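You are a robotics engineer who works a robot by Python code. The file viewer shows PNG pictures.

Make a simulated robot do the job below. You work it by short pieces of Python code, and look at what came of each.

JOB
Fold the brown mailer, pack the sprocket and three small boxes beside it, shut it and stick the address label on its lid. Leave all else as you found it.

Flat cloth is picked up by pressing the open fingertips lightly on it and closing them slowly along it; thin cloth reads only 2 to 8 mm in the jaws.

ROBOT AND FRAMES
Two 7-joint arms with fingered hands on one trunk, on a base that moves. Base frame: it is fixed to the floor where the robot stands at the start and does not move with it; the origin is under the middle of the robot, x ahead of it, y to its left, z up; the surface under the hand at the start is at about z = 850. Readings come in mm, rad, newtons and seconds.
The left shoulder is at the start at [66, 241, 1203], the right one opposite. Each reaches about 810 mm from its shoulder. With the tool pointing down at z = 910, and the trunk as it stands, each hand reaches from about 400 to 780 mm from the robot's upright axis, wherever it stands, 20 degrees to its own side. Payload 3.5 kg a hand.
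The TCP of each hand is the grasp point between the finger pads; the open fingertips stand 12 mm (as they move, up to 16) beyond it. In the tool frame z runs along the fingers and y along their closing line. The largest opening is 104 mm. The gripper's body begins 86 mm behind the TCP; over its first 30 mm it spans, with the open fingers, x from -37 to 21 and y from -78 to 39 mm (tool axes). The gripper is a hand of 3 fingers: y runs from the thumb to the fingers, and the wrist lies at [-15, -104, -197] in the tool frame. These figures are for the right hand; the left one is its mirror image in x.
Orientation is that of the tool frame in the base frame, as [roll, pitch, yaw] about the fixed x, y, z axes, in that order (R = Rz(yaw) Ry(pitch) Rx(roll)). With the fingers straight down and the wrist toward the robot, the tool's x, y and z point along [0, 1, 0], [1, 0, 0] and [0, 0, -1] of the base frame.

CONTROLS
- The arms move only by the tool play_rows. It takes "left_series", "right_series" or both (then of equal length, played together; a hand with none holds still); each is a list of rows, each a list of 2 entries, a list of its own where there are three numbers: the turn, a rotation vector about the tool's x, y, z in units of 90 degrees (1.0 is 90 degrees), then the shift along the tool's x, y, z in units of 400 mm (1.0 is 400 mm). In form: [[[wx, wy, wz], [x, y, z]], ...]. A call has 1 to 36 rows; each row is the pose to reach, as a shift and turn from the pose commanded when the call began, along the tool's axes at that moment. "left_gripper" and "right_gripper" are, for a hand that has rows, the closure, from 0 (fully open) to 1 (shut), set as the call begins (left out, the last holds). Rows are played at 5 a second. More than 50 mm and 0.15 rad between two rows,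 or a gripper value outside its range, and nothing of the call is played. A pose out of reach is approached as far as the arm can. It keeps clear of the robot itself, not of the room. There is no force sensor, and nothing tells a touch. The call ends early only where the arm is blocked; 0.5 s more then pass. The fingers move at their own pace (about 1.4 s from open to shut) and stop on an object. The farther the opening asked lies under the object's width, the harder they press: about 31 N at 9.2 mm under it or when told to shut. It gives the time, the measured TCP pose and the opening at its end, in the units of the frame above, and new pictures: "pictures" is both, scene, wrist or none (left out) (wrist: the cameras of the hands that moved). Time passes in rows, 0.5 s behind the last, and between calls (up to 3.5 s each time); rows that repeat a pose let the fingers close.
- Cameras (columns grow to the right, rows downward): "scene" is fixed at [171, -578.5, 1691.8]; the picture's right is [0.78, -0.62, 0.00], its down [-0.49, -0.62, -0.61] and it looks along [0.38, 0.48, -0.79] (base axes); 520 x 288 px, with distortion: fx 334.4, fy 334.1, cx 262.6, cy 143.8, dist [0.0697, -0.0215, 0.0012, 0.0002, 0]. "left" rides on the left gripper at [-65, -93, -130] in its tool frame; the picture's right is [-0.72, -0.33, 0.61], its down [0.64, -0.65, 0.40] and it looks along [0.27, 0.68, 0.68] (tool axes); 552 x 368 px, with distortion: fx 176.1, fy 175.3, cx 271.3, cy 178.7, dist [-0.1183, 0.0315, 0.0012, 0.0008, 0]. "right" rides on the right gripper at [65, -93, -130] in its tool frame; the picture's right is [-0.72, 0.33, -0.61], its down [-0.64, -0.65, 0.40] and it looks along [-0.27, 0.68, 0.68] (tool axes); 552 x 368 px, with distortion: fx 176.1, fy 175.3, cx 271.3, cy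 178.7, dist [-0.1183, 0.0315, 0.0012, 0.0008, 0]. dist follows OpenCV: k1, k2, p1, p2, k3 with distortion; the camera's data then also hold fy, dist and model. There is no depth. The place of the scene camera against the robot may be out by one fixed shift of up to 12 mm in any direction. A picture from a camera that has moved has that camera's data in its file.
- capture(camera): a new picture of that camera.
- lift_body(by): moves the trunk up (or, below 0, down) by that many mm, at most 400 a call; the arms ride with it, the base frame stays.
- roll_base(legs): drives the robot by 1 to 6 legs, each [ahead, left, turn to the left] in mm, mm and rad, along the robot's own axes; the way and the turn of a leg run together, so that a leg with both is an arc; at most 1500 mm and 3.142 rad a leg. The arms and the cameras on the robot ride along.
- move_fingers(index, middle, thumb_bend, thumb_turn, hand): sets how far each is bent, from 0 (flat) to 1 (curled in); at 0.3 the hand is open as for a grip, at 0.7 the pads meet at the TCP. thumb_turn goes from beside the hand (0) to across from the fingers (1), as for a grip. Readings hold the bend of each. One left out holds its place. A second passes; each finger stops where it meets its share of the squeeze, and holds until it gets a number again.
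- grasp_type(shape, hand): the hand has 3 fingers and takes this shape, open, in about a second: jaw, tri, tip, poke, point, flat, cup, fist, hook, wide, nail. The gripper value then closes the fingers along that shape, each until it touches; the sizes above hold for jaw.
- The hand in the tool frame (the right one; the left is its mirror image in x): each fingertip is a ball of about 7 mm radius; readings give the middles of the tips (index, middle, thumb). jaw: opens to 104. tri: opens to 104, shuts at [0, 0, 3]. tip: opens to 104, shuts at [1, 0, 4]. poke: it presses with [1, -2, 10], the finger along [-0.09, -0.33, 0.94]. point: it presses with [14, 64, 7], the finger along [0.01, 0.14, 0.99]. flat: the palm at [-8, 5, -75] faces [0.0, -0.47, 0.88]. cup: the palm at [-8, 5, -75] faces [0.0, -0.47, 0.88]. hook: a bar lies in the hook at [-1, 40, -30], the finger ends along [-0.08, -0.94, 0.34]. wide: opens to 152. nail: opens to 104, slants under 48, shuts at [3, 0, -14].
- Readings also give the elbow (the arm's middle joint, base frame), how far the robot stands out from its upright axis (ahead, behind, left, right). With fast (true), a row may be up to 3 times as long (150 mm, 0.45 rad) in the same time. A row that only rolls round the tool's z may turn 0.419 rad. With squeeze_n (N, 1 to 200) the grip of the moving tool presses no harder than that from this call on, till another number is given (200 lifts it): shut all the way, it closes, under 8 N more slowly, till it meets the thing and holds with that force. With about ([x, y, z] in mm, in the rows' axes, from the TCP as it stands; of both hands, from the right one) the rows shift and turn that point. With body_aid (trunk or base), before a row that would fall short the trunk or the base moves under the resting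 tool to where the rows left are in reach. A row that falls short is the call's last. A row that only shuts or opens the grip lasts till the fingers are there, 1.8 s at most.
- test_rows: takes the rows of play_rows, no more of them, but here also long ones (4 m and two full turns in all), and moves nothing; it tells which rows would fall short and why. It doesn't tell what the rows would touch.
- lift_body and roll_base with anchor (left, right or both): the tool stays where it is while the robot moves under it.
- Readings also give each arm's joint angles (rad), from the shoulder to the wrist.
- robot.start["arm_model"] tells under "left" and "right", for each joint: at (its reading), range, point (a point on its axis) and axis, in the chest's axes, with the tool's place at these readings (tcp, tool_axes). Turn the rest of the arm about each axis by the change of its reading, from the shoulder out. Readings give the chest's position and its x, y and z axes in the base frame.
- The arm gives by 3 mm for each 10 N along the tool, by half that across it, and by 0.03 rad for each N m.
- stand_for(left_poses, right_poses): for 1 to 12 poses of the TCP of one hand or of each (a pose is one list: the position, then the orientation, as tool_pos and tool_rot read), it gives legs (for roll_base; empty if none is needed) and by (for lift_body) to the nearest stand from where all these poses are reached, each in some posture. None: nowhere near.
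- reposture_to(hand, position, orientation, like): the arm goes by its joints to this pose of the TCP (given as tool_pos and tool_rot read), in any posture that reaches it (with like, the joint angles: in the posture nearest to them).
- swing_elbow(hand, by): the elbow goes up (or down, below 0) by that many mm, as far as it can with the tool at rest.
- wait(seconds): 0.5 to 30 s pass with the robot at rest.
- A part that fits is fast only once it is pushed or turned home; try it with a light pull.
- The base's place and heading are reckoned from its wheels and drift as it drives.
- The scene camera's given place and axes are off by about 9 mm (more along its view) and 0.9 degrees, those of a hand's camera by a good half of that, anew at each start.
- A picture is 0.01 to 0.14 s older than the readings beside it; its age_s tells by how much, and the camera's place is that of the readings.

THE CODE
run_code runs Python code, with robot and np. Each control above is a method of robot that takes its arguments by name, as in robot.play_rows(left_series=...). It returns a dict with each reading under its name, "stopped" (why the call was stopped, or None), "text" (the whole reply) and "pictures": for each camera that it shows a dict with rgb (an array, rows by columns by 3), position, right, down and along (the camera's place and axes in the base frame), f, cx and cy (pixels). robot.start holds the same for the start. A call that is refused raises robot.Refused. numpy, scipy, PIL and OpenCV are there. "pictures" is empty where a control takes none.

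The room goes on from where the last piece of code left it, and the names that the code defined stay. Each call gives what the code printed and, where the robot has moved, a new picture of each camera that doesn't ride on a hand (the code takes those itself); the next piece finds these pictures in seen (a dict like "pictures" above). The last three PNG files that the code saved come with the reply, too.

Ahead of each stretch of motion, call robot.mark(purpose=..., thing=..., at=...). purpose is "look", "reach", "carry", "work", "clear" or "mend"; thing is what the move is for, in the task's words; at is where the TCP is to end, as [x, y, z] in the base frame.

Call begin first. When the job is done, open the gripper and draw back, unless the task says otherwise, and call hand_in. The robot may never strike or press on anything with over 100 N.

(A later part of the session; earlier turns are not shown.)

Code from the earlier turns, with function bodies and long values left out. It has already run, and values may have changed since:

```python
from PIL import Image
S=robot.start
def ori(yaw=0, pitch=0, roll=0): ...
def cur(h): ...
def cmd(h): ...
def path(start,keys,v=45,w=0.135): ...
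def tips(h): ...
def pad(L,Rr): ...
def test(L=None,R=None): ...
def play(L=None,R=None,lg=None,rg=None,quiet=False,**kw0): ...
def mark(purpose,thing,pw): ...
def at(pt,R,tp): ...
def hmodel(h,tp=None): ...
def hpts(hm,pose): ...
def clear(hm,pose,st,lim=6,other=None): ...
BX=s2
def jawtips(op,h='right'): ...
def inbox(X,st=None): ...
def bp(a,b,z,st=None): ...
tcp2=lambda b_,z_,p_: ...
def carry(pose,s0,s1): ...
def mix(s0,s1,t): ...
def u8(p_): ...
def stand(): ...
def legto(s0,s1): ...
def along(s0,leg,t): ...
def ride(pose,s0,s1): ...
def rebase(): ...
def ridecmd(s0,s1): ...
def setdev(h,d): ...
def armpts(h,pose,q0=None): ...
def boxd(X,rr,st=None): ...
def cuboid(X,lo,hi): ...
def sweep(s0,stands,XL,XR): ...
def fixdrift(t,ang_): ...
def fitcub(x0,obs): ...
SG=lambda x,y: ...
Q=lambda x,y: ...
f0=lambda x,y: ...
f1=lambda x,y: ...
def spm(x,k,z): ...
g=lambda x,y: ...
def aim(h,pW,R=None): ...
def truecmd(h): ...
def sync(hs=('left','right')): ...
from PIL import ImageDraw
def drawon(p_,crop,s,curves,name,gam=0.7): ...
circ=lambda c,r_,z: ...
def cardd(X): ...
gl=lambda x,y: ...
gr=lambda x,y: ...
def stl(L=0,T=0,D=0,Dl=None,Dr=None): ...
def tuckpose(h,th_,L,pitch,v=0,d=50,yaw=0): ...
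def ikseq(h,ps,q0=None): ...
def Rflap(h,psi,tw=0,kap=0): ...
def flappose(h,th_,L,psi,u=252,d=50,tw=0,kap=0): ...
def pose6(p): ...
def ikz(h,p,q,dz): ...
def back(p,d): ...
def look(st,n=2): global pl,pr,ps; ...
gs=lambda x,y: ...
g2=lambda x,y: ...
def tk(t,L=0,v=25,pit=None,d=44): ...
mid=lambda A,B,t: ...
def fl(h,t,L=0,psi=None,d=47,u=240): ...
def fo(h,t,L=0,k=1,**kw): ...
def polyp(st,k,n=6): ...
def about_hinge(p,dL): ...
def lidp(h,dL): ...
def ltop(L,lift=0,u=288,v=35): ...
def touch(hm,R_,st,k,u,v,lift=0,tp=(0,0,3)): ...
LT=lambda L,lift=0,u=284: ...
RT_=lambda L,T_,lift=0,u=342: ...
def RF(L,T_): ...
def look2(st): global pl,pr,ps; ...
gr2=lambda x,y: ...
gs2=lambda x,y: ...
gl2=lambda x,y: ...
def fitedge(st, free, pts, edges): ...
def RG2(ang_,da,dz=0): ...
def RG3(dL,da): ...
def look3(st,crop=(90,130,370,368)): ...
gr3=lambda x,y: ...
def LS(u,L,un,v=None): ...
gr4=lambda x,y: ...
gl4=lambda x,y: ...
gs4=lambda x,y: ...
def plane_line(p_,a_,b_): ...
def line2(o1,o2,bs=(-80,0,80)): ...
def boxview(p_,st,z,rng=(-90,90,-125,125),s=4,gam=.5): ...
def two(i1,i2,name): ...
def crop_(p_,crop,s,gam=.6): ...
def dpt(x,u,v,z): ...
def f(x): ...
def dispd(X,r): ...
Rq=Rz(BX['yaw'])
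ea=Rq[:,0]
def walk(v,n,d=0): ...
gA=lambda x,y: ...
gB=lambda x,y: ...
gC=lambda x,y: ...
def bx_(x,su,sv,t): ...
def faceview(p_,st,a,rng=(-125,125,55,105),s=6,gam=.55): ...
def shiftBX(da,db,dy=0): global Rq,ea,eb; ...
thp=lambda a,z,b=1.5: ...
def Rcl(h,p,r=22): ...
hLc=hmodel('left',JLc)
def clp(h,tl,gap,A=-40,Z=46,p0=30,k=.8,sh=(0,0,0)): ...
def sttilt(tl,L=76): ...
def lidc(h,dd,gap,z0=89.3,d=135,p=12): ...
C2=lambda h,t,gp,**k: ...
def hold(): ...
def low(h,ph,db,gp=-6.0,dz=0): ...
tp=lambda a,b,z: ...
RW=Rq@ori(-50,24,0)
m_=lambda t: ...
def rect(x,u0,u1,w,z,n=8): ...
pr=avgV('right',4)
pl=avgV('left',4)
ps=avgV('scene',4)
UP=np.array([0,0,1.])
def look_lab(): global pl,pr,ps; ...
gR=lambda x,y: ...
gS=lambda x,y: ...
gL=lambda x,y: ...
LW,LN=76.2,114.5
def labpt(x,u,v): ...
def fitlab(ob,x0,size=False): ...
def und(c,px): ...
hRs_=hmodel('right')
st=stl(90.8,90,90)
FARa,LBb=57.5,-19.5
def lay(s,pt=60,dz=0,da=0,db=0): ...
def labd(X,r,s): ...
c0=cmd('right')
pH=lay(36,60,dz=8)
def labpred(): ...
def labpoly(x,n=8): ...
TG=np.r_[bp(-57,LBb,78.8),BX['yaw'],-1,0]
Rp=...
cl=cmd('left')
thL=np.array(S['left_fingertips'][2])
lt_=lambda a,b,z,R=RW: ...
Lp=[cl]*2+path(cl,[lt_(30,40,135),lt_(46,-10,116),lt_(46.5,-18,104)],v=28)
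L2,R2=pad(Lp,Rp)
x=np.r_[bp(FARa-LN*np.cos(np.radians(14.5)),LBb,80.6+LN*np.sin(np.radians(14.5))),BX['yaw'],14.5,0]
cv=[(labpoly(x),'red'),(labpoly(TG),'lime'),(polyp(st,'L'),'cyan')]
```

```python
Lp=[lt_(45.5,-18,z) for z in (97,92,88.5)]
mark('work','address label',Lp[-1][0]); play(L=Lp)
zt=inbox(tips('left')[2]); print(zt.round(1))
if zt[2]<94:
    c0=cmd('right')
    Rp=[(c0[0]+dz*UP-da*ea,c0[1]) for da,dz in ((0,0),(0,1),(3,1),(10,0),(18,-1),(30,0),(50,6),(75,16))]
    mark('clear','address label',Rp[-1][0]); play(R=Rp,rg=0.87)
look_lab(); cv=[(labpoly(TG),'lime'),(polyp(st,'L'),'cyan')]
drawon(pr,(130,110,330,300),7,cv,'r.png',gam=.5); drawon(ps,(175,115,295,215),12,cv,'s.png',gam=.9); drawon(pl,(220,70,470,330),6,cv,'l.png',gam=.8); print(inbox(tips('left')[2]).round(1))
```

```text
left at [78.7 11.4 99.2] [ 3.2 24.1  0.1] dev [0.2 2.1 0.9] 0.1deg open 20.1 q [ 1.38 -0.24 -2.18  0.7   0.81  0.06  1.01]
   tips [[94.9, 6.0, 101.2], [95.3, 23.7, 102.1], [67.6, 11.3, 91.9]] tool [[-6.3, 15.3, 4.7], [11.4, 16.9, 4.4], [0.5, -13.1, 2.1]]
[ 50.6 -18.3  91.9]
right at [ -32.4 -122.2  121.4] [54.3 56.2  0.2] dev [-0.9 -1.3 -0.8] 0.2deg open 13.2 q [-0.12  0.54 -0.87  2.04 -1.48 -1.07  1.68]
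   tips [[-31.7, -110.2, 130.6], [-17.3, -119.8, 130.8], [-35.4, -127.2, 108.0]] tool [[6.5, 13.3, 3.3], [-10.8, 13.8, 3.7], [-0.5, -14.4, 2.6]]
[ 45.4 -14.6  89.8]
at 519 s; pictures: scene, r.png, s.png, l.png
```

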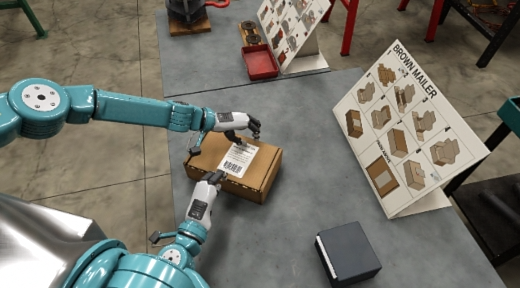

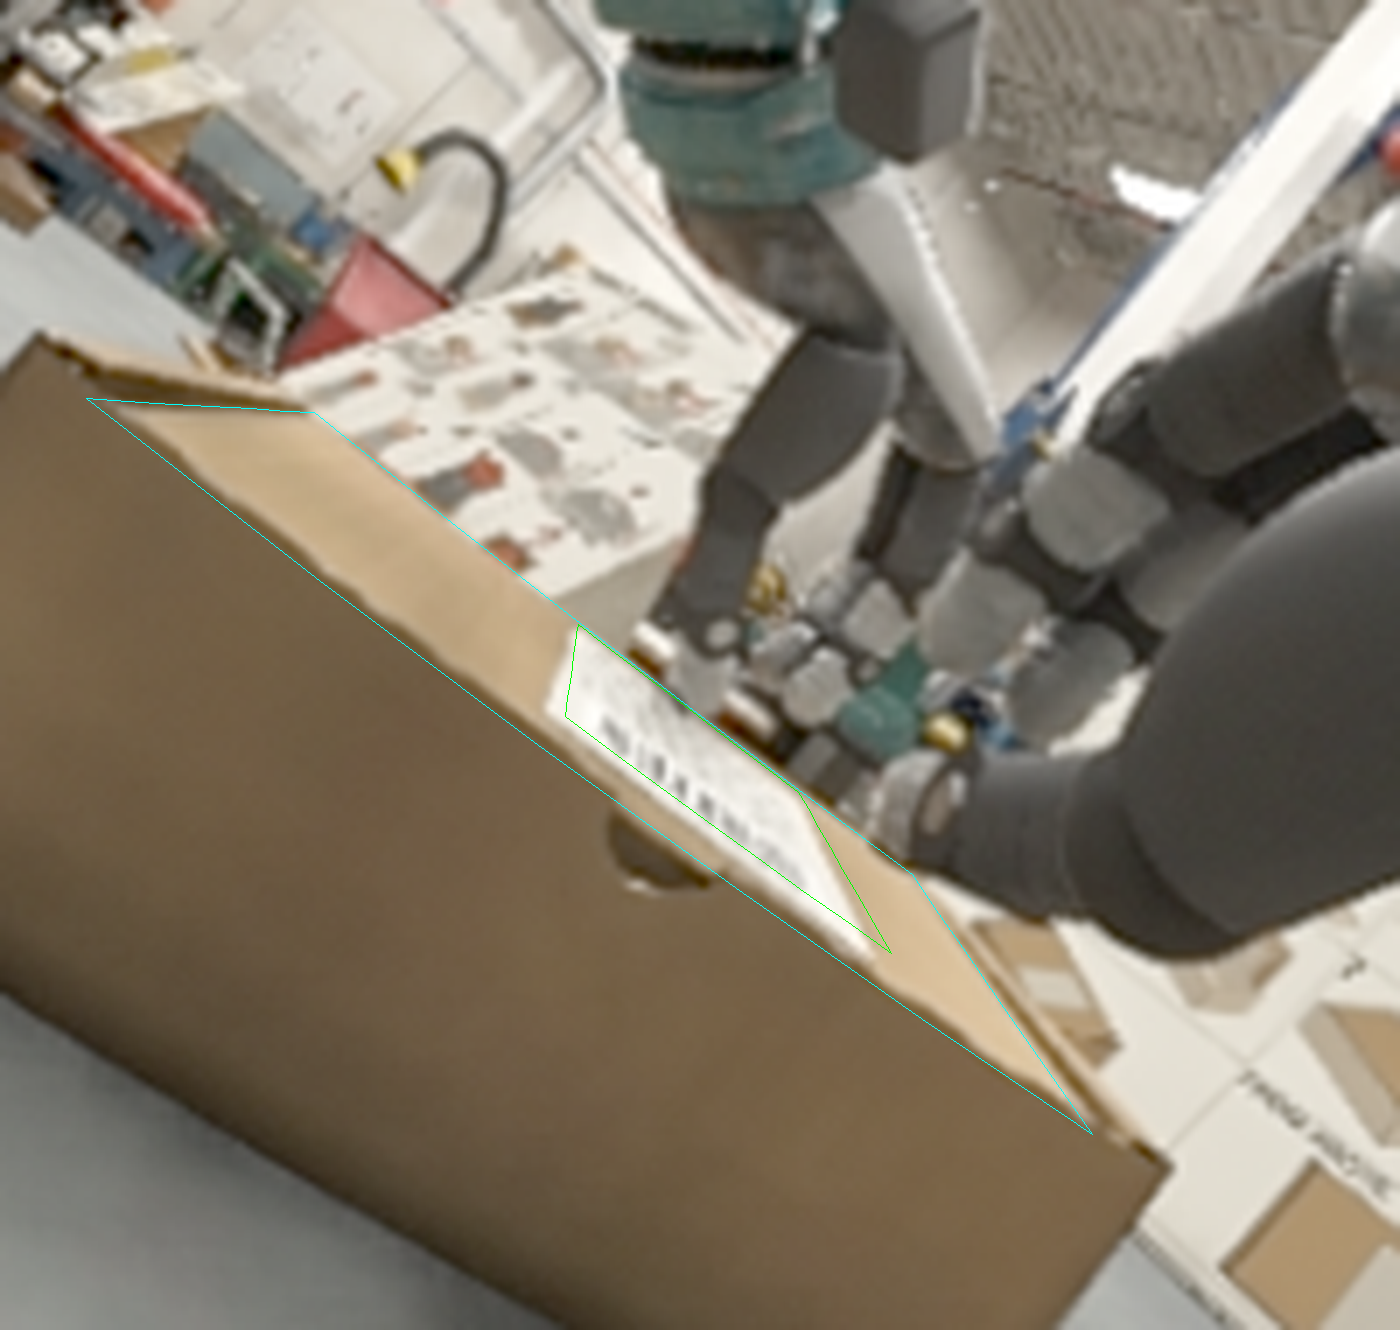

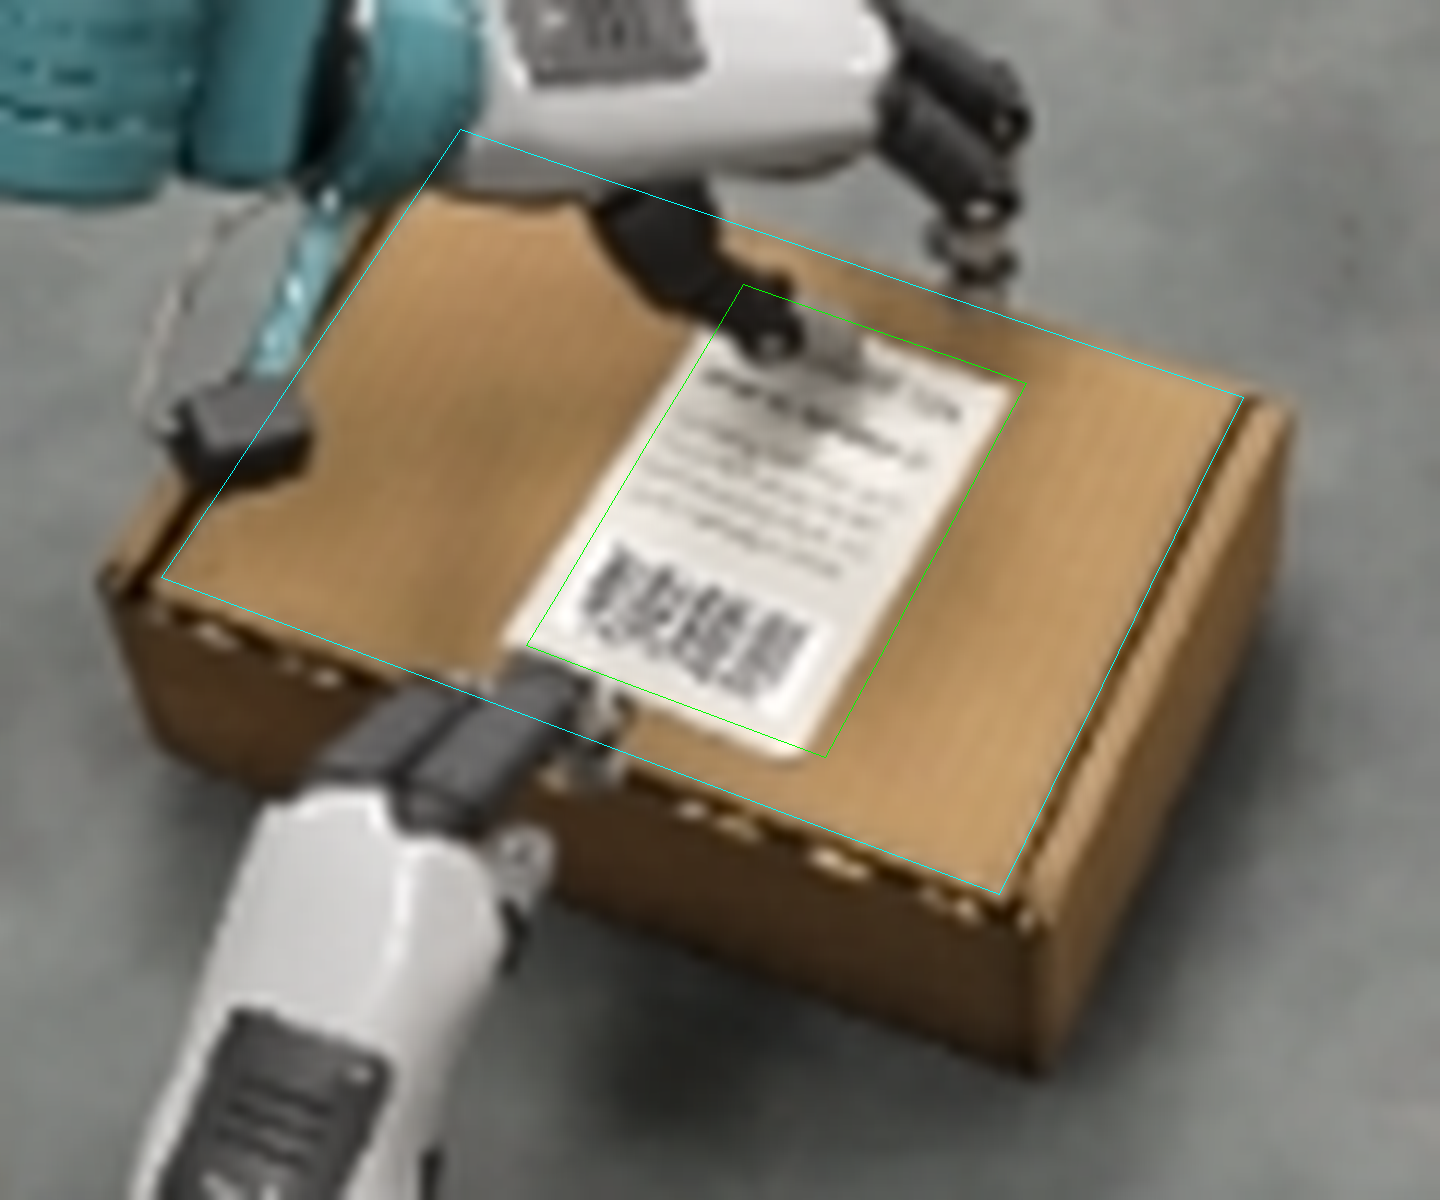

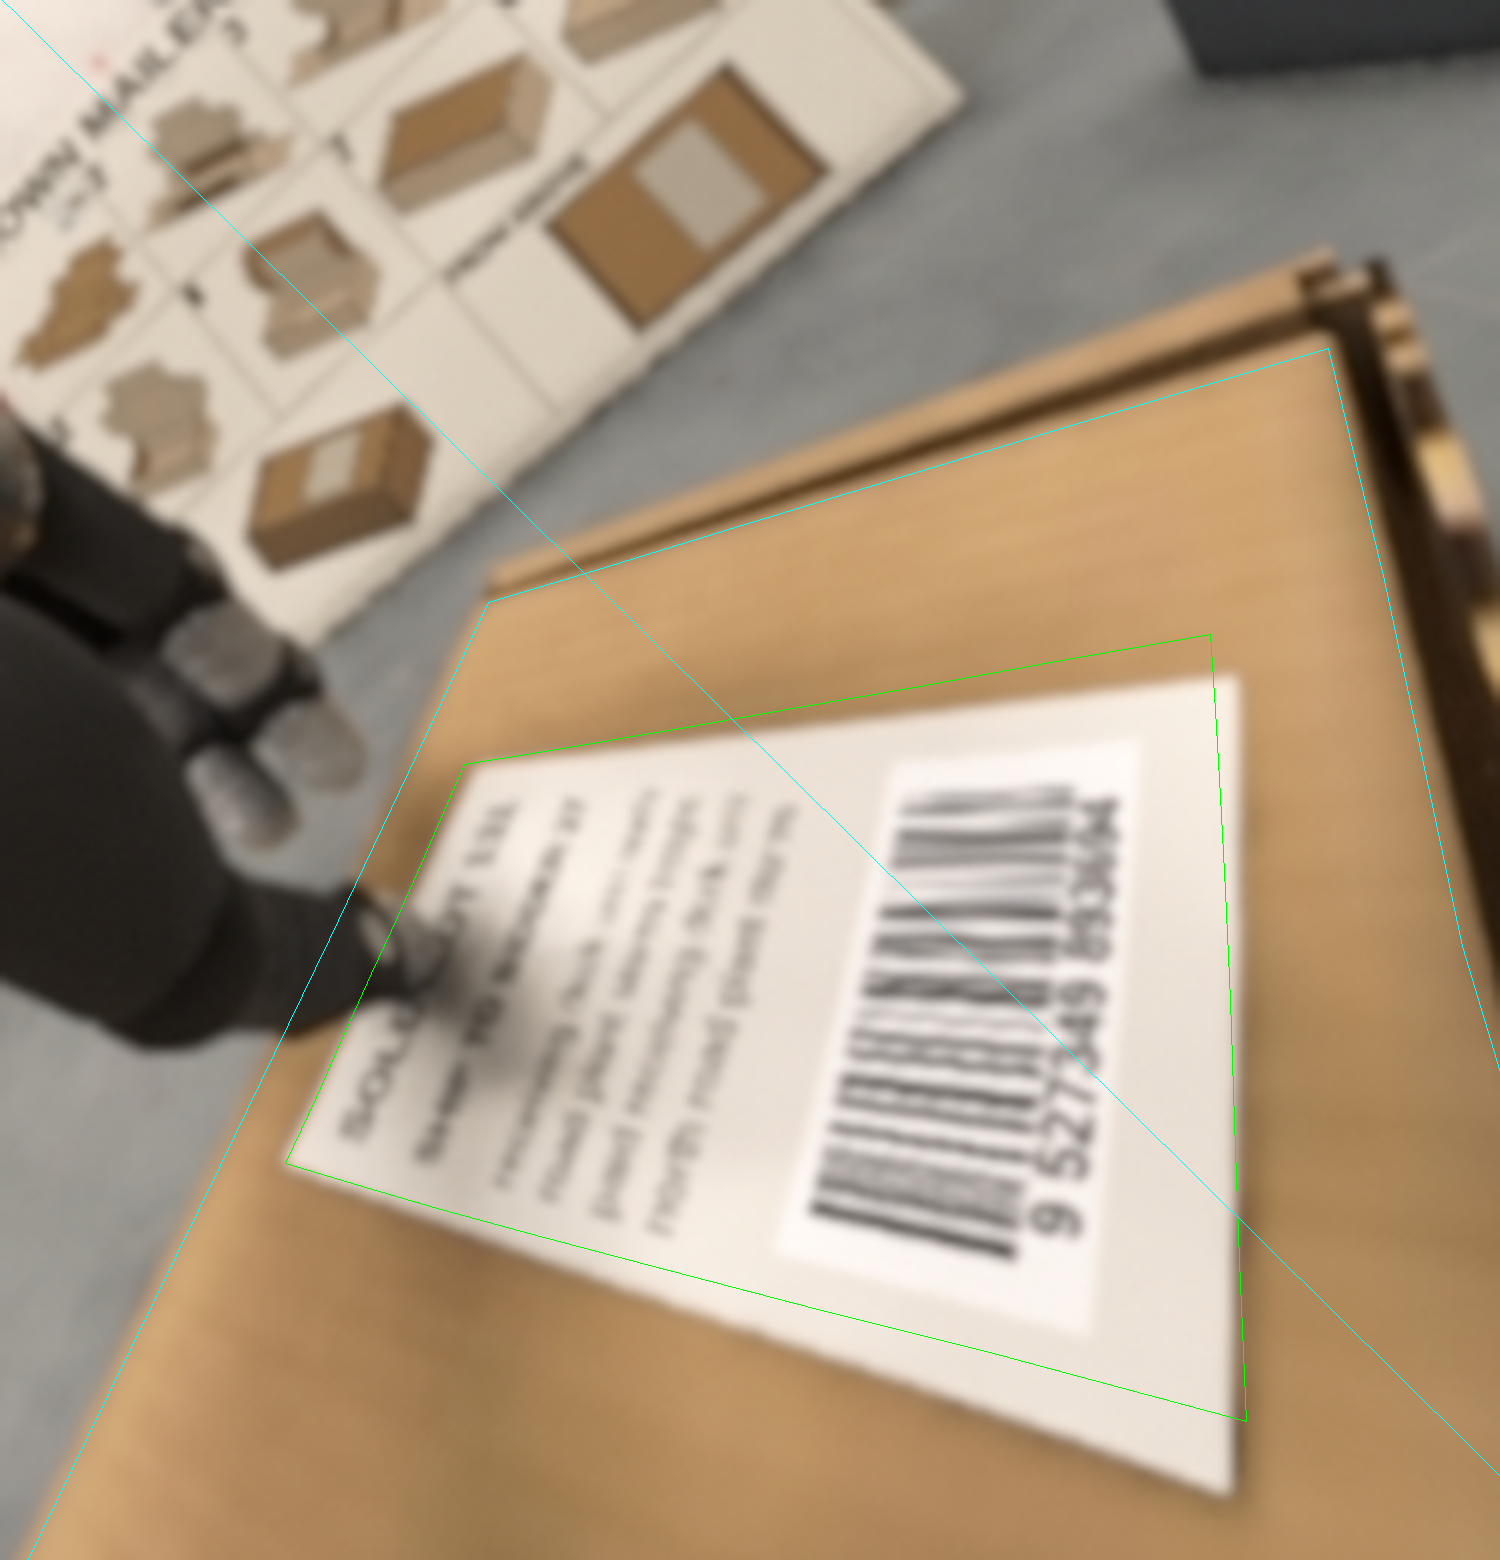

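```python
sync(); cl,cr_=cmd('left'),cmd('right'); hRn=hmodel('right'); hLo=hmodel('left',jawtips(104,'left'))
RS_=Rq@ori(15,0,0)
zl=lambda a:80.7-(75-a)*np.tan(np.radians(1.1))+0.6
pr_=lambda a,b,d:(bp(a,b,zl(a)+10.4-d),RS_)
Lp=path(cl,[(cl[0]+[0,0,25],cl[1],25),(bp(30,60,165),RW),(bp(-15,185,200),RW)],v=42)
Rp=path(cr_,[(bp(-70,-18,140),mid(cr_[1],RS_,.5)),(bp(-12,-16,118),RS_),pr_(-2,-15,-9)],v=30,w=.135)
Rp2=[pr_(-2,-15,d) for d in (-2,2,4.5,6,6)]
L2,R2=pad(Lp,Rp)
for a_,b_ in zip(L2,R2): print(inbox(b_[0]).round(),clear(hRn,b_,st,12,other=(hLc,a_)))
ikseq('right',[Rp[3],Rp[-1],pr_(32,5,3),pr_(-36,-36,3)]); test(L=Lp,R=Rp+Rp2)
```

```text
[-104.  -19.  126.] {}
[-92. -18. 131.] {}
[-81. -18. 135.] {}
[-70. -18. 140.] {}
[-56. -18. 134.] {}
[-41. -17. 129.] {}
[-27. -16. 124.] {}
[-12. -16. 118.] {}
[ -2. -15.  99.] {'idxTip-L': 10, 'mid-L': 11, 'midTip-L': 10, 'thbTip-L': 11}
   right [-70. -18. 140.] e 0.001 [ 0.14  0.59 -0.71  2.27 -0.39 -1.18  0.94] wd [297] elbow [-396. -287.  203.]
   right [ -2. -15.  99.] e 0.000 [ 0.58  0.52 -0.7   1.81  0.38 -1.32  0.61] wd [404] elbow [-288. -255.  238.]
   right [32.  5. 88.] e 0.000 [ 0.67  0.42 -0.73  1.61  0.37 -1.26  0.57] wd [444] elbow [-267. -225.  241.]
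   right [-36. -36.  87.] e 0.001 [ 0.47  0.61 -0.68  1.94  0.36 -1.31  0.65] wd [376] elbow [-317. -283.  234.]
14 rows: every row is in reach
left fingertips at the last pose, as now bent (base frame): [[369.0, 50.0, 1053.0], [376.0, 66.0, 1053.0], [341.0, 67.0, 1039.0]]
right fingertips at the last pose, as now bent (base frame): [[469.0, -94.0, 932.0], [482.0, -105.0, 931.0], [453.0, -117.0, 932.0]]
at 519 s; pictures: scene
```

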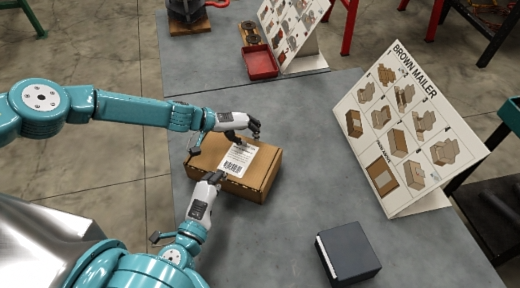

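```python
mark('work','address label',Rp2[-1][0])
play(L=Lp,R=Rp+Rp2,squeeze_n=30)
print([inbox(t_).round(1) for t_ in tips('right')])
look_lab(); cv=[(labpoly(TG),'lime'),(polyp(st,'L'),'cyan')]; psL0=ps; plL0=pl
drawon(pr,(60,60,400,330),4,cv,'r.png',gam=.7); drawon(ps,(175,115,295,215),12,cv,'s.png',gam=.9); drawon(pl,(280,60,552,300),5,cv,'l.png',gam=.8)
```

```text
left at [-131.    79.7  198.2] [ 3.1 24.   0.2] dev [ 3.4 -1.1 -1.8] 0.2deg open 21.2 q [ 1.62  0.63 -1.98  1.73  0.69 -0.15  0.86]
   tips [[-114.7, 74.3, 200.1], [-114.4, 92.0, 201.1], [-145.7, 79.4, 187.7]] tool [[-6.3, 15.3, 4.7], [11.4, 16.9, 4.4], [0.4, -17.7, 3.6]]
right at [ 33.4 -27.   91.1] [68.4  0.7  0.4] dev [0.1 1.8 6.9] 0.8deg open 13.7 q [ 0.56  0.5  -0.69  1.79  0.36 -1.29  0.6 ]
   tips [[32.9, -13.7, 86.9], [48.6, -18.1, 87.5], [27.7, -40.1, 88.1]] tool [[5.4, 12.1, 4.4], [-10.8, 13.8, 3.7], [0.5, -14.3, 2.8]]
[array([ 9.8, -5.5, 86.9]), array([ 15.7, -20.7,  87.5]), array([-14.4, -17.2,  88.1])]
at 523 s; pictures: scene, r.png, s.png, l.png
```

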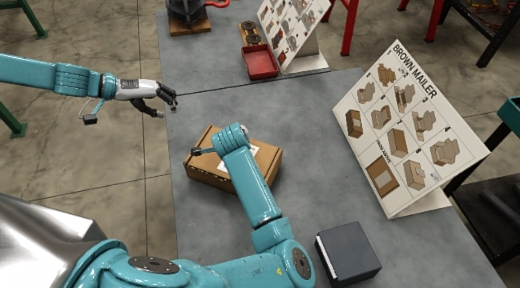

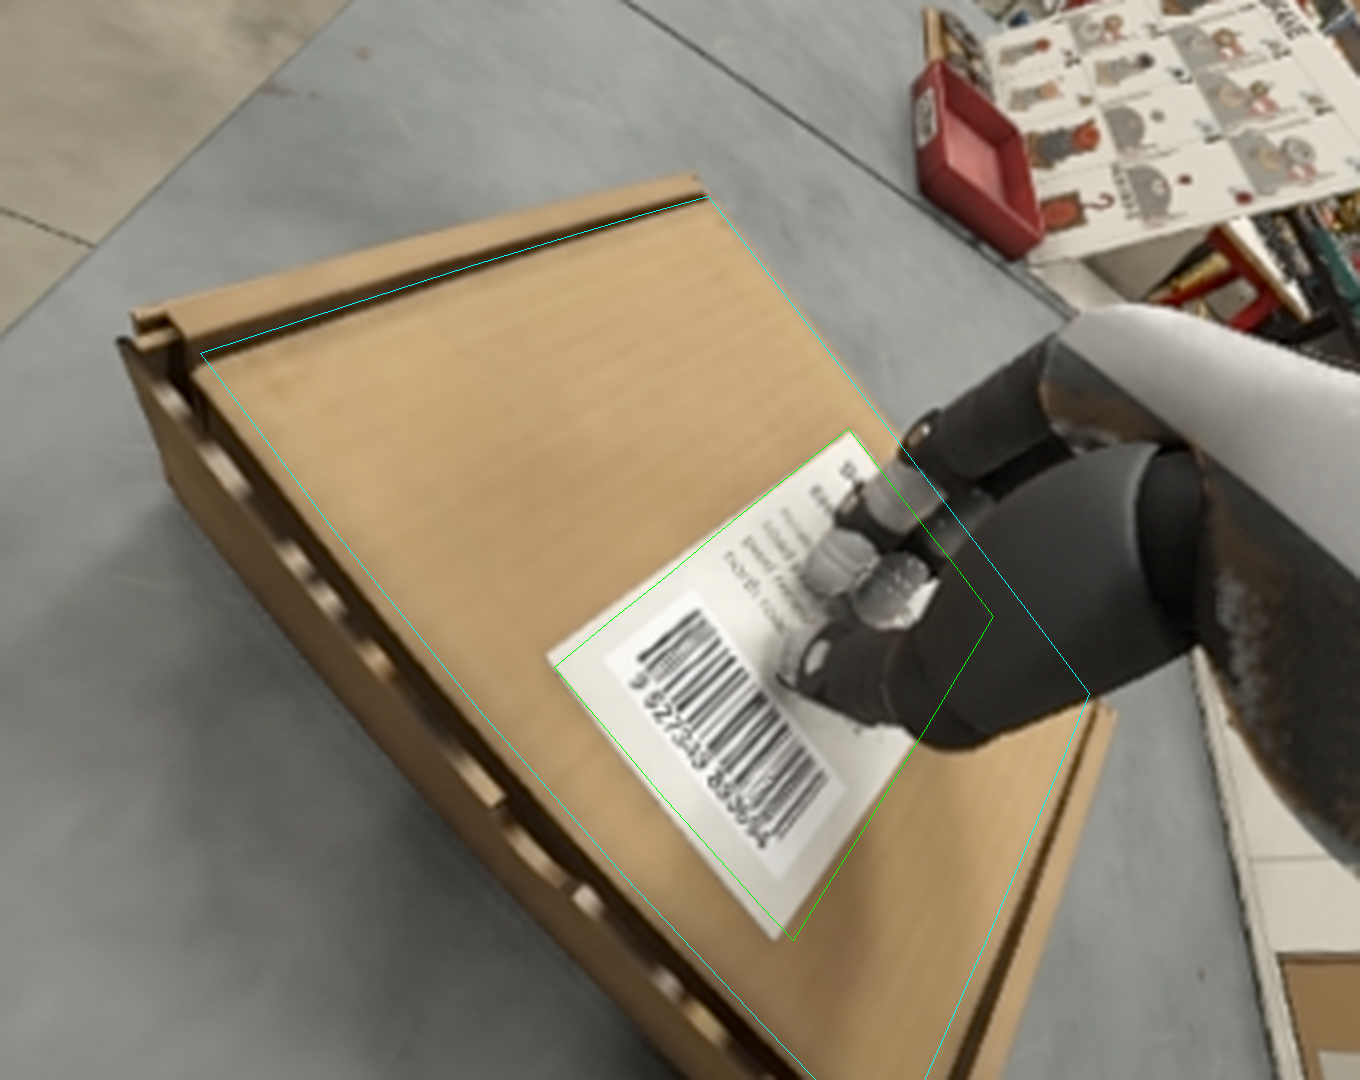

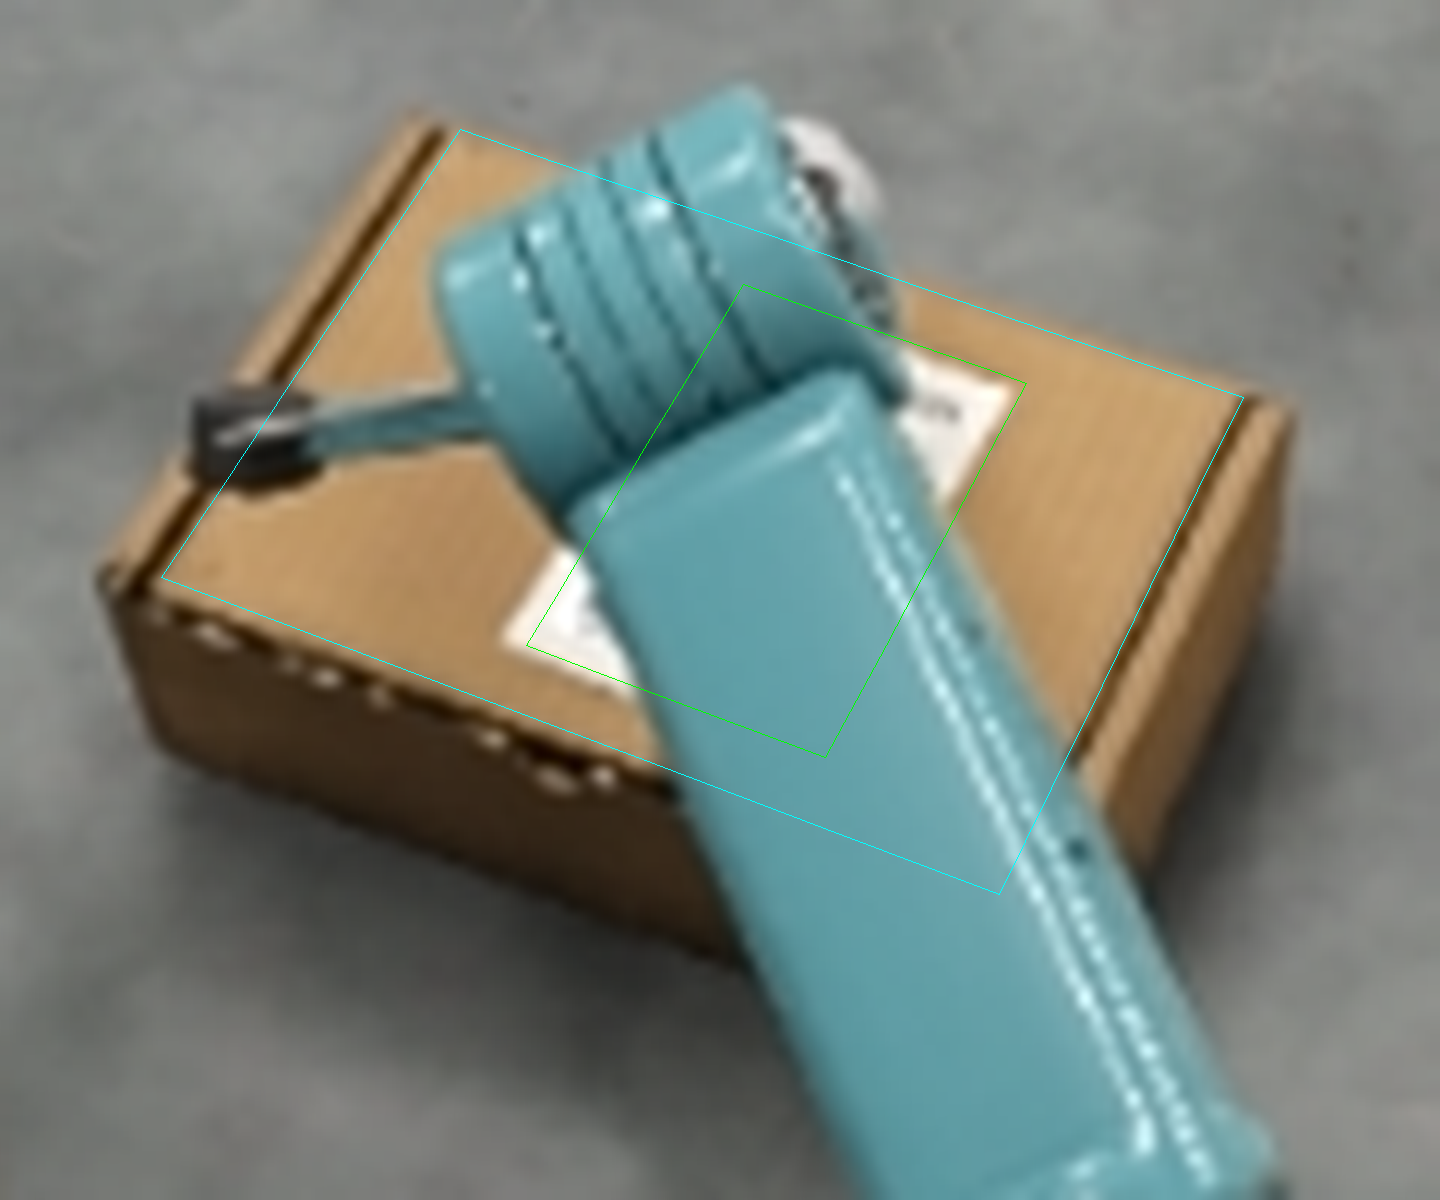

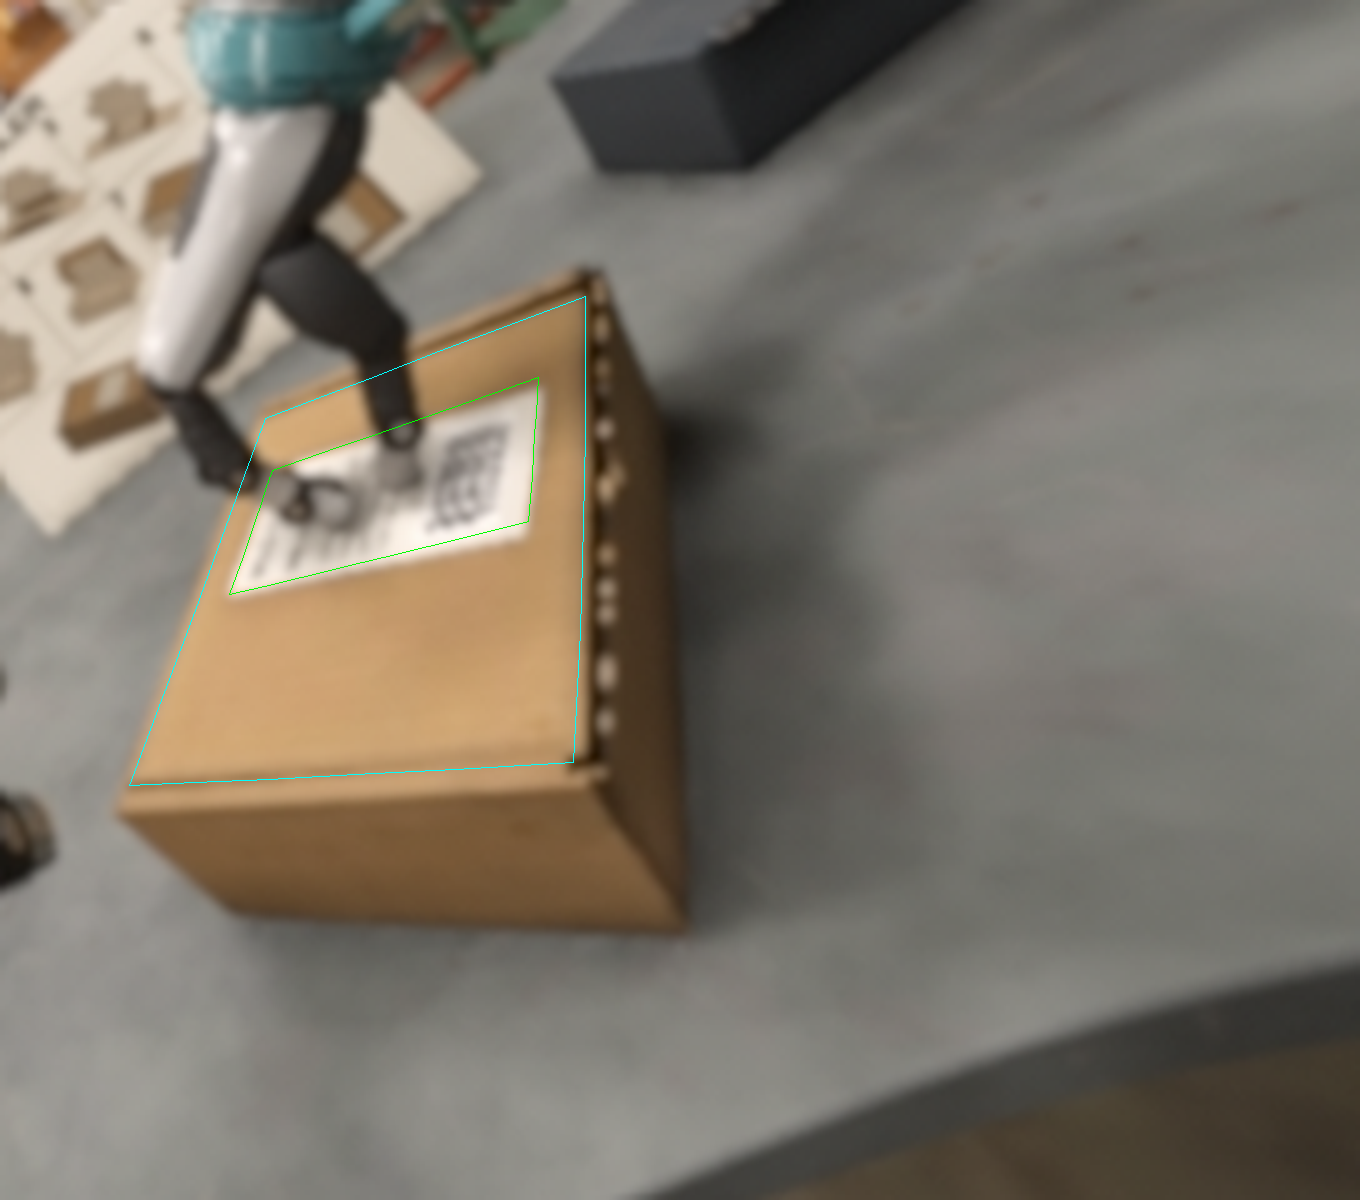

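```python
mark('work','address label',pr_(6,-24,2)[0])
play(R=[pr_(-2,-15,2.5),pr_(2,-19.5,2.2),pr_(6,-24,2.2)])
print([inbox(t_).round(1) for t_ in tips('right')])
look_lab()
def tv(p_): return np.array(boxview(p_,BX,80,rng=(-90,90,-125,125),s=3,gam=.8))
I=Image.fromarray(np.vstack([np.hstack([tv(plL0),tv(psL0)]),np.hstack([tv(pl),tv(ps)])])); d=ImageDraw.Draw(I)
for ox in (0,750):
    for oy in (0,540): d.rectangle([ox+(125-18.5)*3,oy+(90-57)*3,ox+(125+57.5)*3,oy+(90+57)*3],outline='lime')
I.save('a.png'); drawon(pr,(60,60,400,330),4,cv,'r.png',gam=.7)
```

```text
right at [ 42.9 -26.3  91.9] [68.5  0.4  0.4] dev [-2.5  1.5  3.7] 0.7deg open 13.3 q [ 0.57  0.52 -0.68  1.77  0.39 -1.28  0.57]
   tips [[42.6, -11.5, 87.7], [59.4, -16.9, 87.9], [37.3, -40.4, 88.4]] tool [[5.7, 13.7, 4.3], [-11.9, 14.8, 4.0], [0.0, -15.2, 3.4]]
[array([ 17.4, -12. ,  87.7]), array([ 23.1, -28.6,  87.9]), array([ -8.9, -25.1,  88.4])]
at 524 s; pictures: scene, a.png, r.png
```

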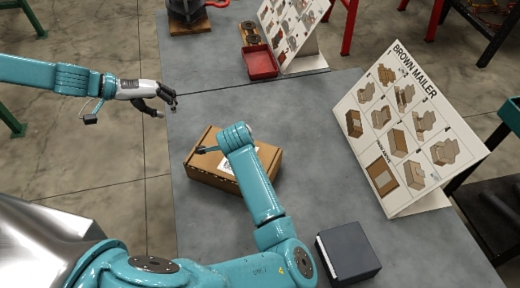

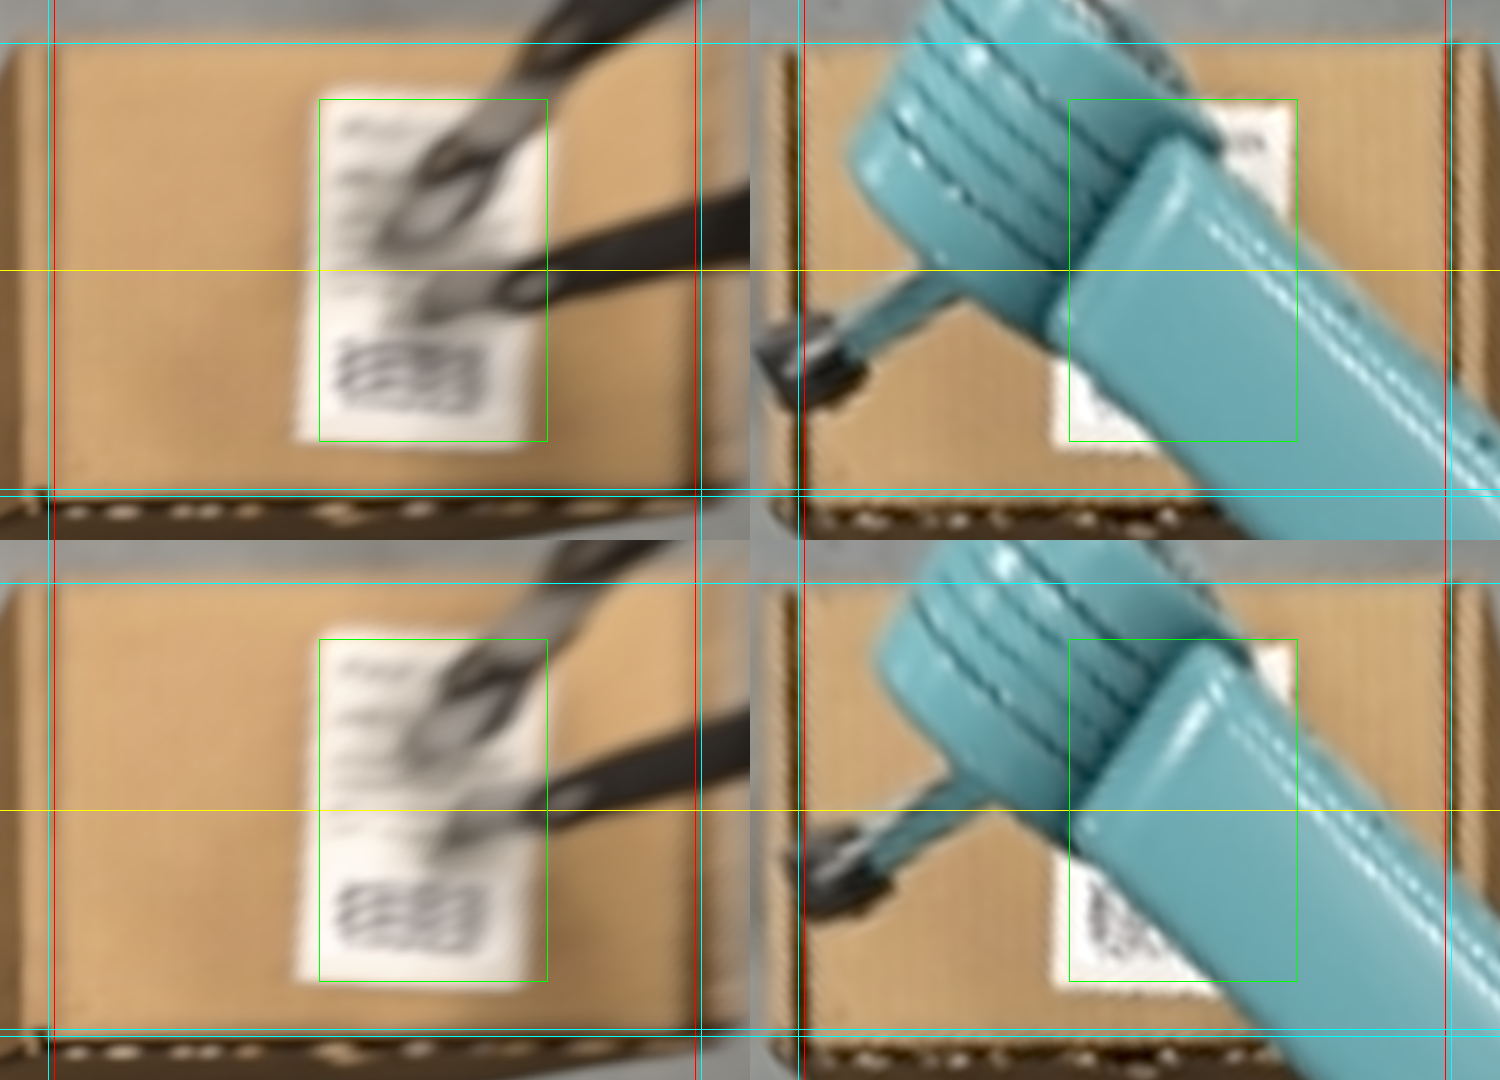

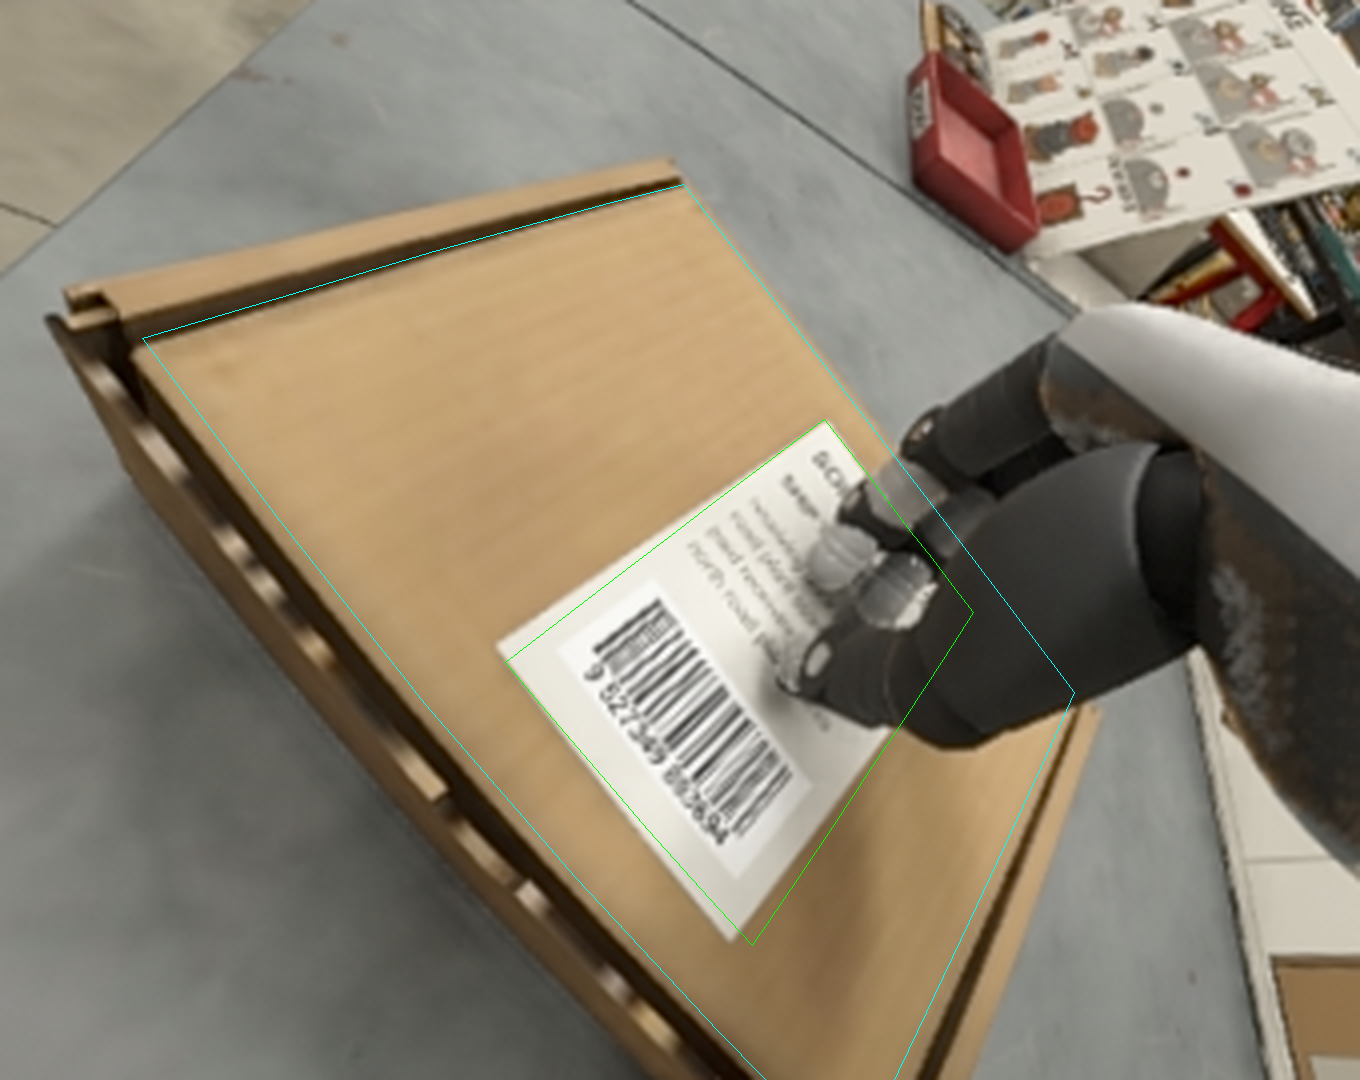

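```python
Rp=path(cmd('right'),[pr_(31,-36,2.2),pr_(32,4,2.2),pr_(-37,6,2.2),pr_(-38,-34,2.2),pr_(0,-36,2.2)],v=17)
mark('work','address label',Rp[-1][0]); play(R=Rp)
print([inbox(t_).round(1) for t_ in tips('right')])
look_lab()
I=Image.fromarray(np.hstack([tv(pl),tv(ps)])); d=ImageDraw.Draw(I)
for ox in (0,750): d.rectangle([ox+(125-18.5)*3,(90-57)*3,ox+(125+57.5)*3,(90+57)*3],outline='lime')
I.save('a.png'); drawon(pr,(20,40,400,330),4,cv,'r.png',gam=.7)
```

```text
right at [ 52.9 -38.7  90.7] [68.3  0.1  0.2] dev [1.5 1.1 2.6] 0.2deg open 13.6 q [ 0.55  0.56 -0.66  1.8   0.41 -1.27  0.57]
   tips [[52.4, -25.0, 88.6], [67.8, -31.0, 86.7], [47.3, -52.8, 87.3]] tool [[5.5, 12.6, 2.1], [-11.0, 12.7, 4.0], [0.0, -15.2, 3.4]]
[array([ 12.5, -27.9,  88.6]), array([ 16.9, -43.8,  86.7]), array([-12.9, -40.5,  87.3])]
at 528 s; pictures: scene, a.png, r.png
```

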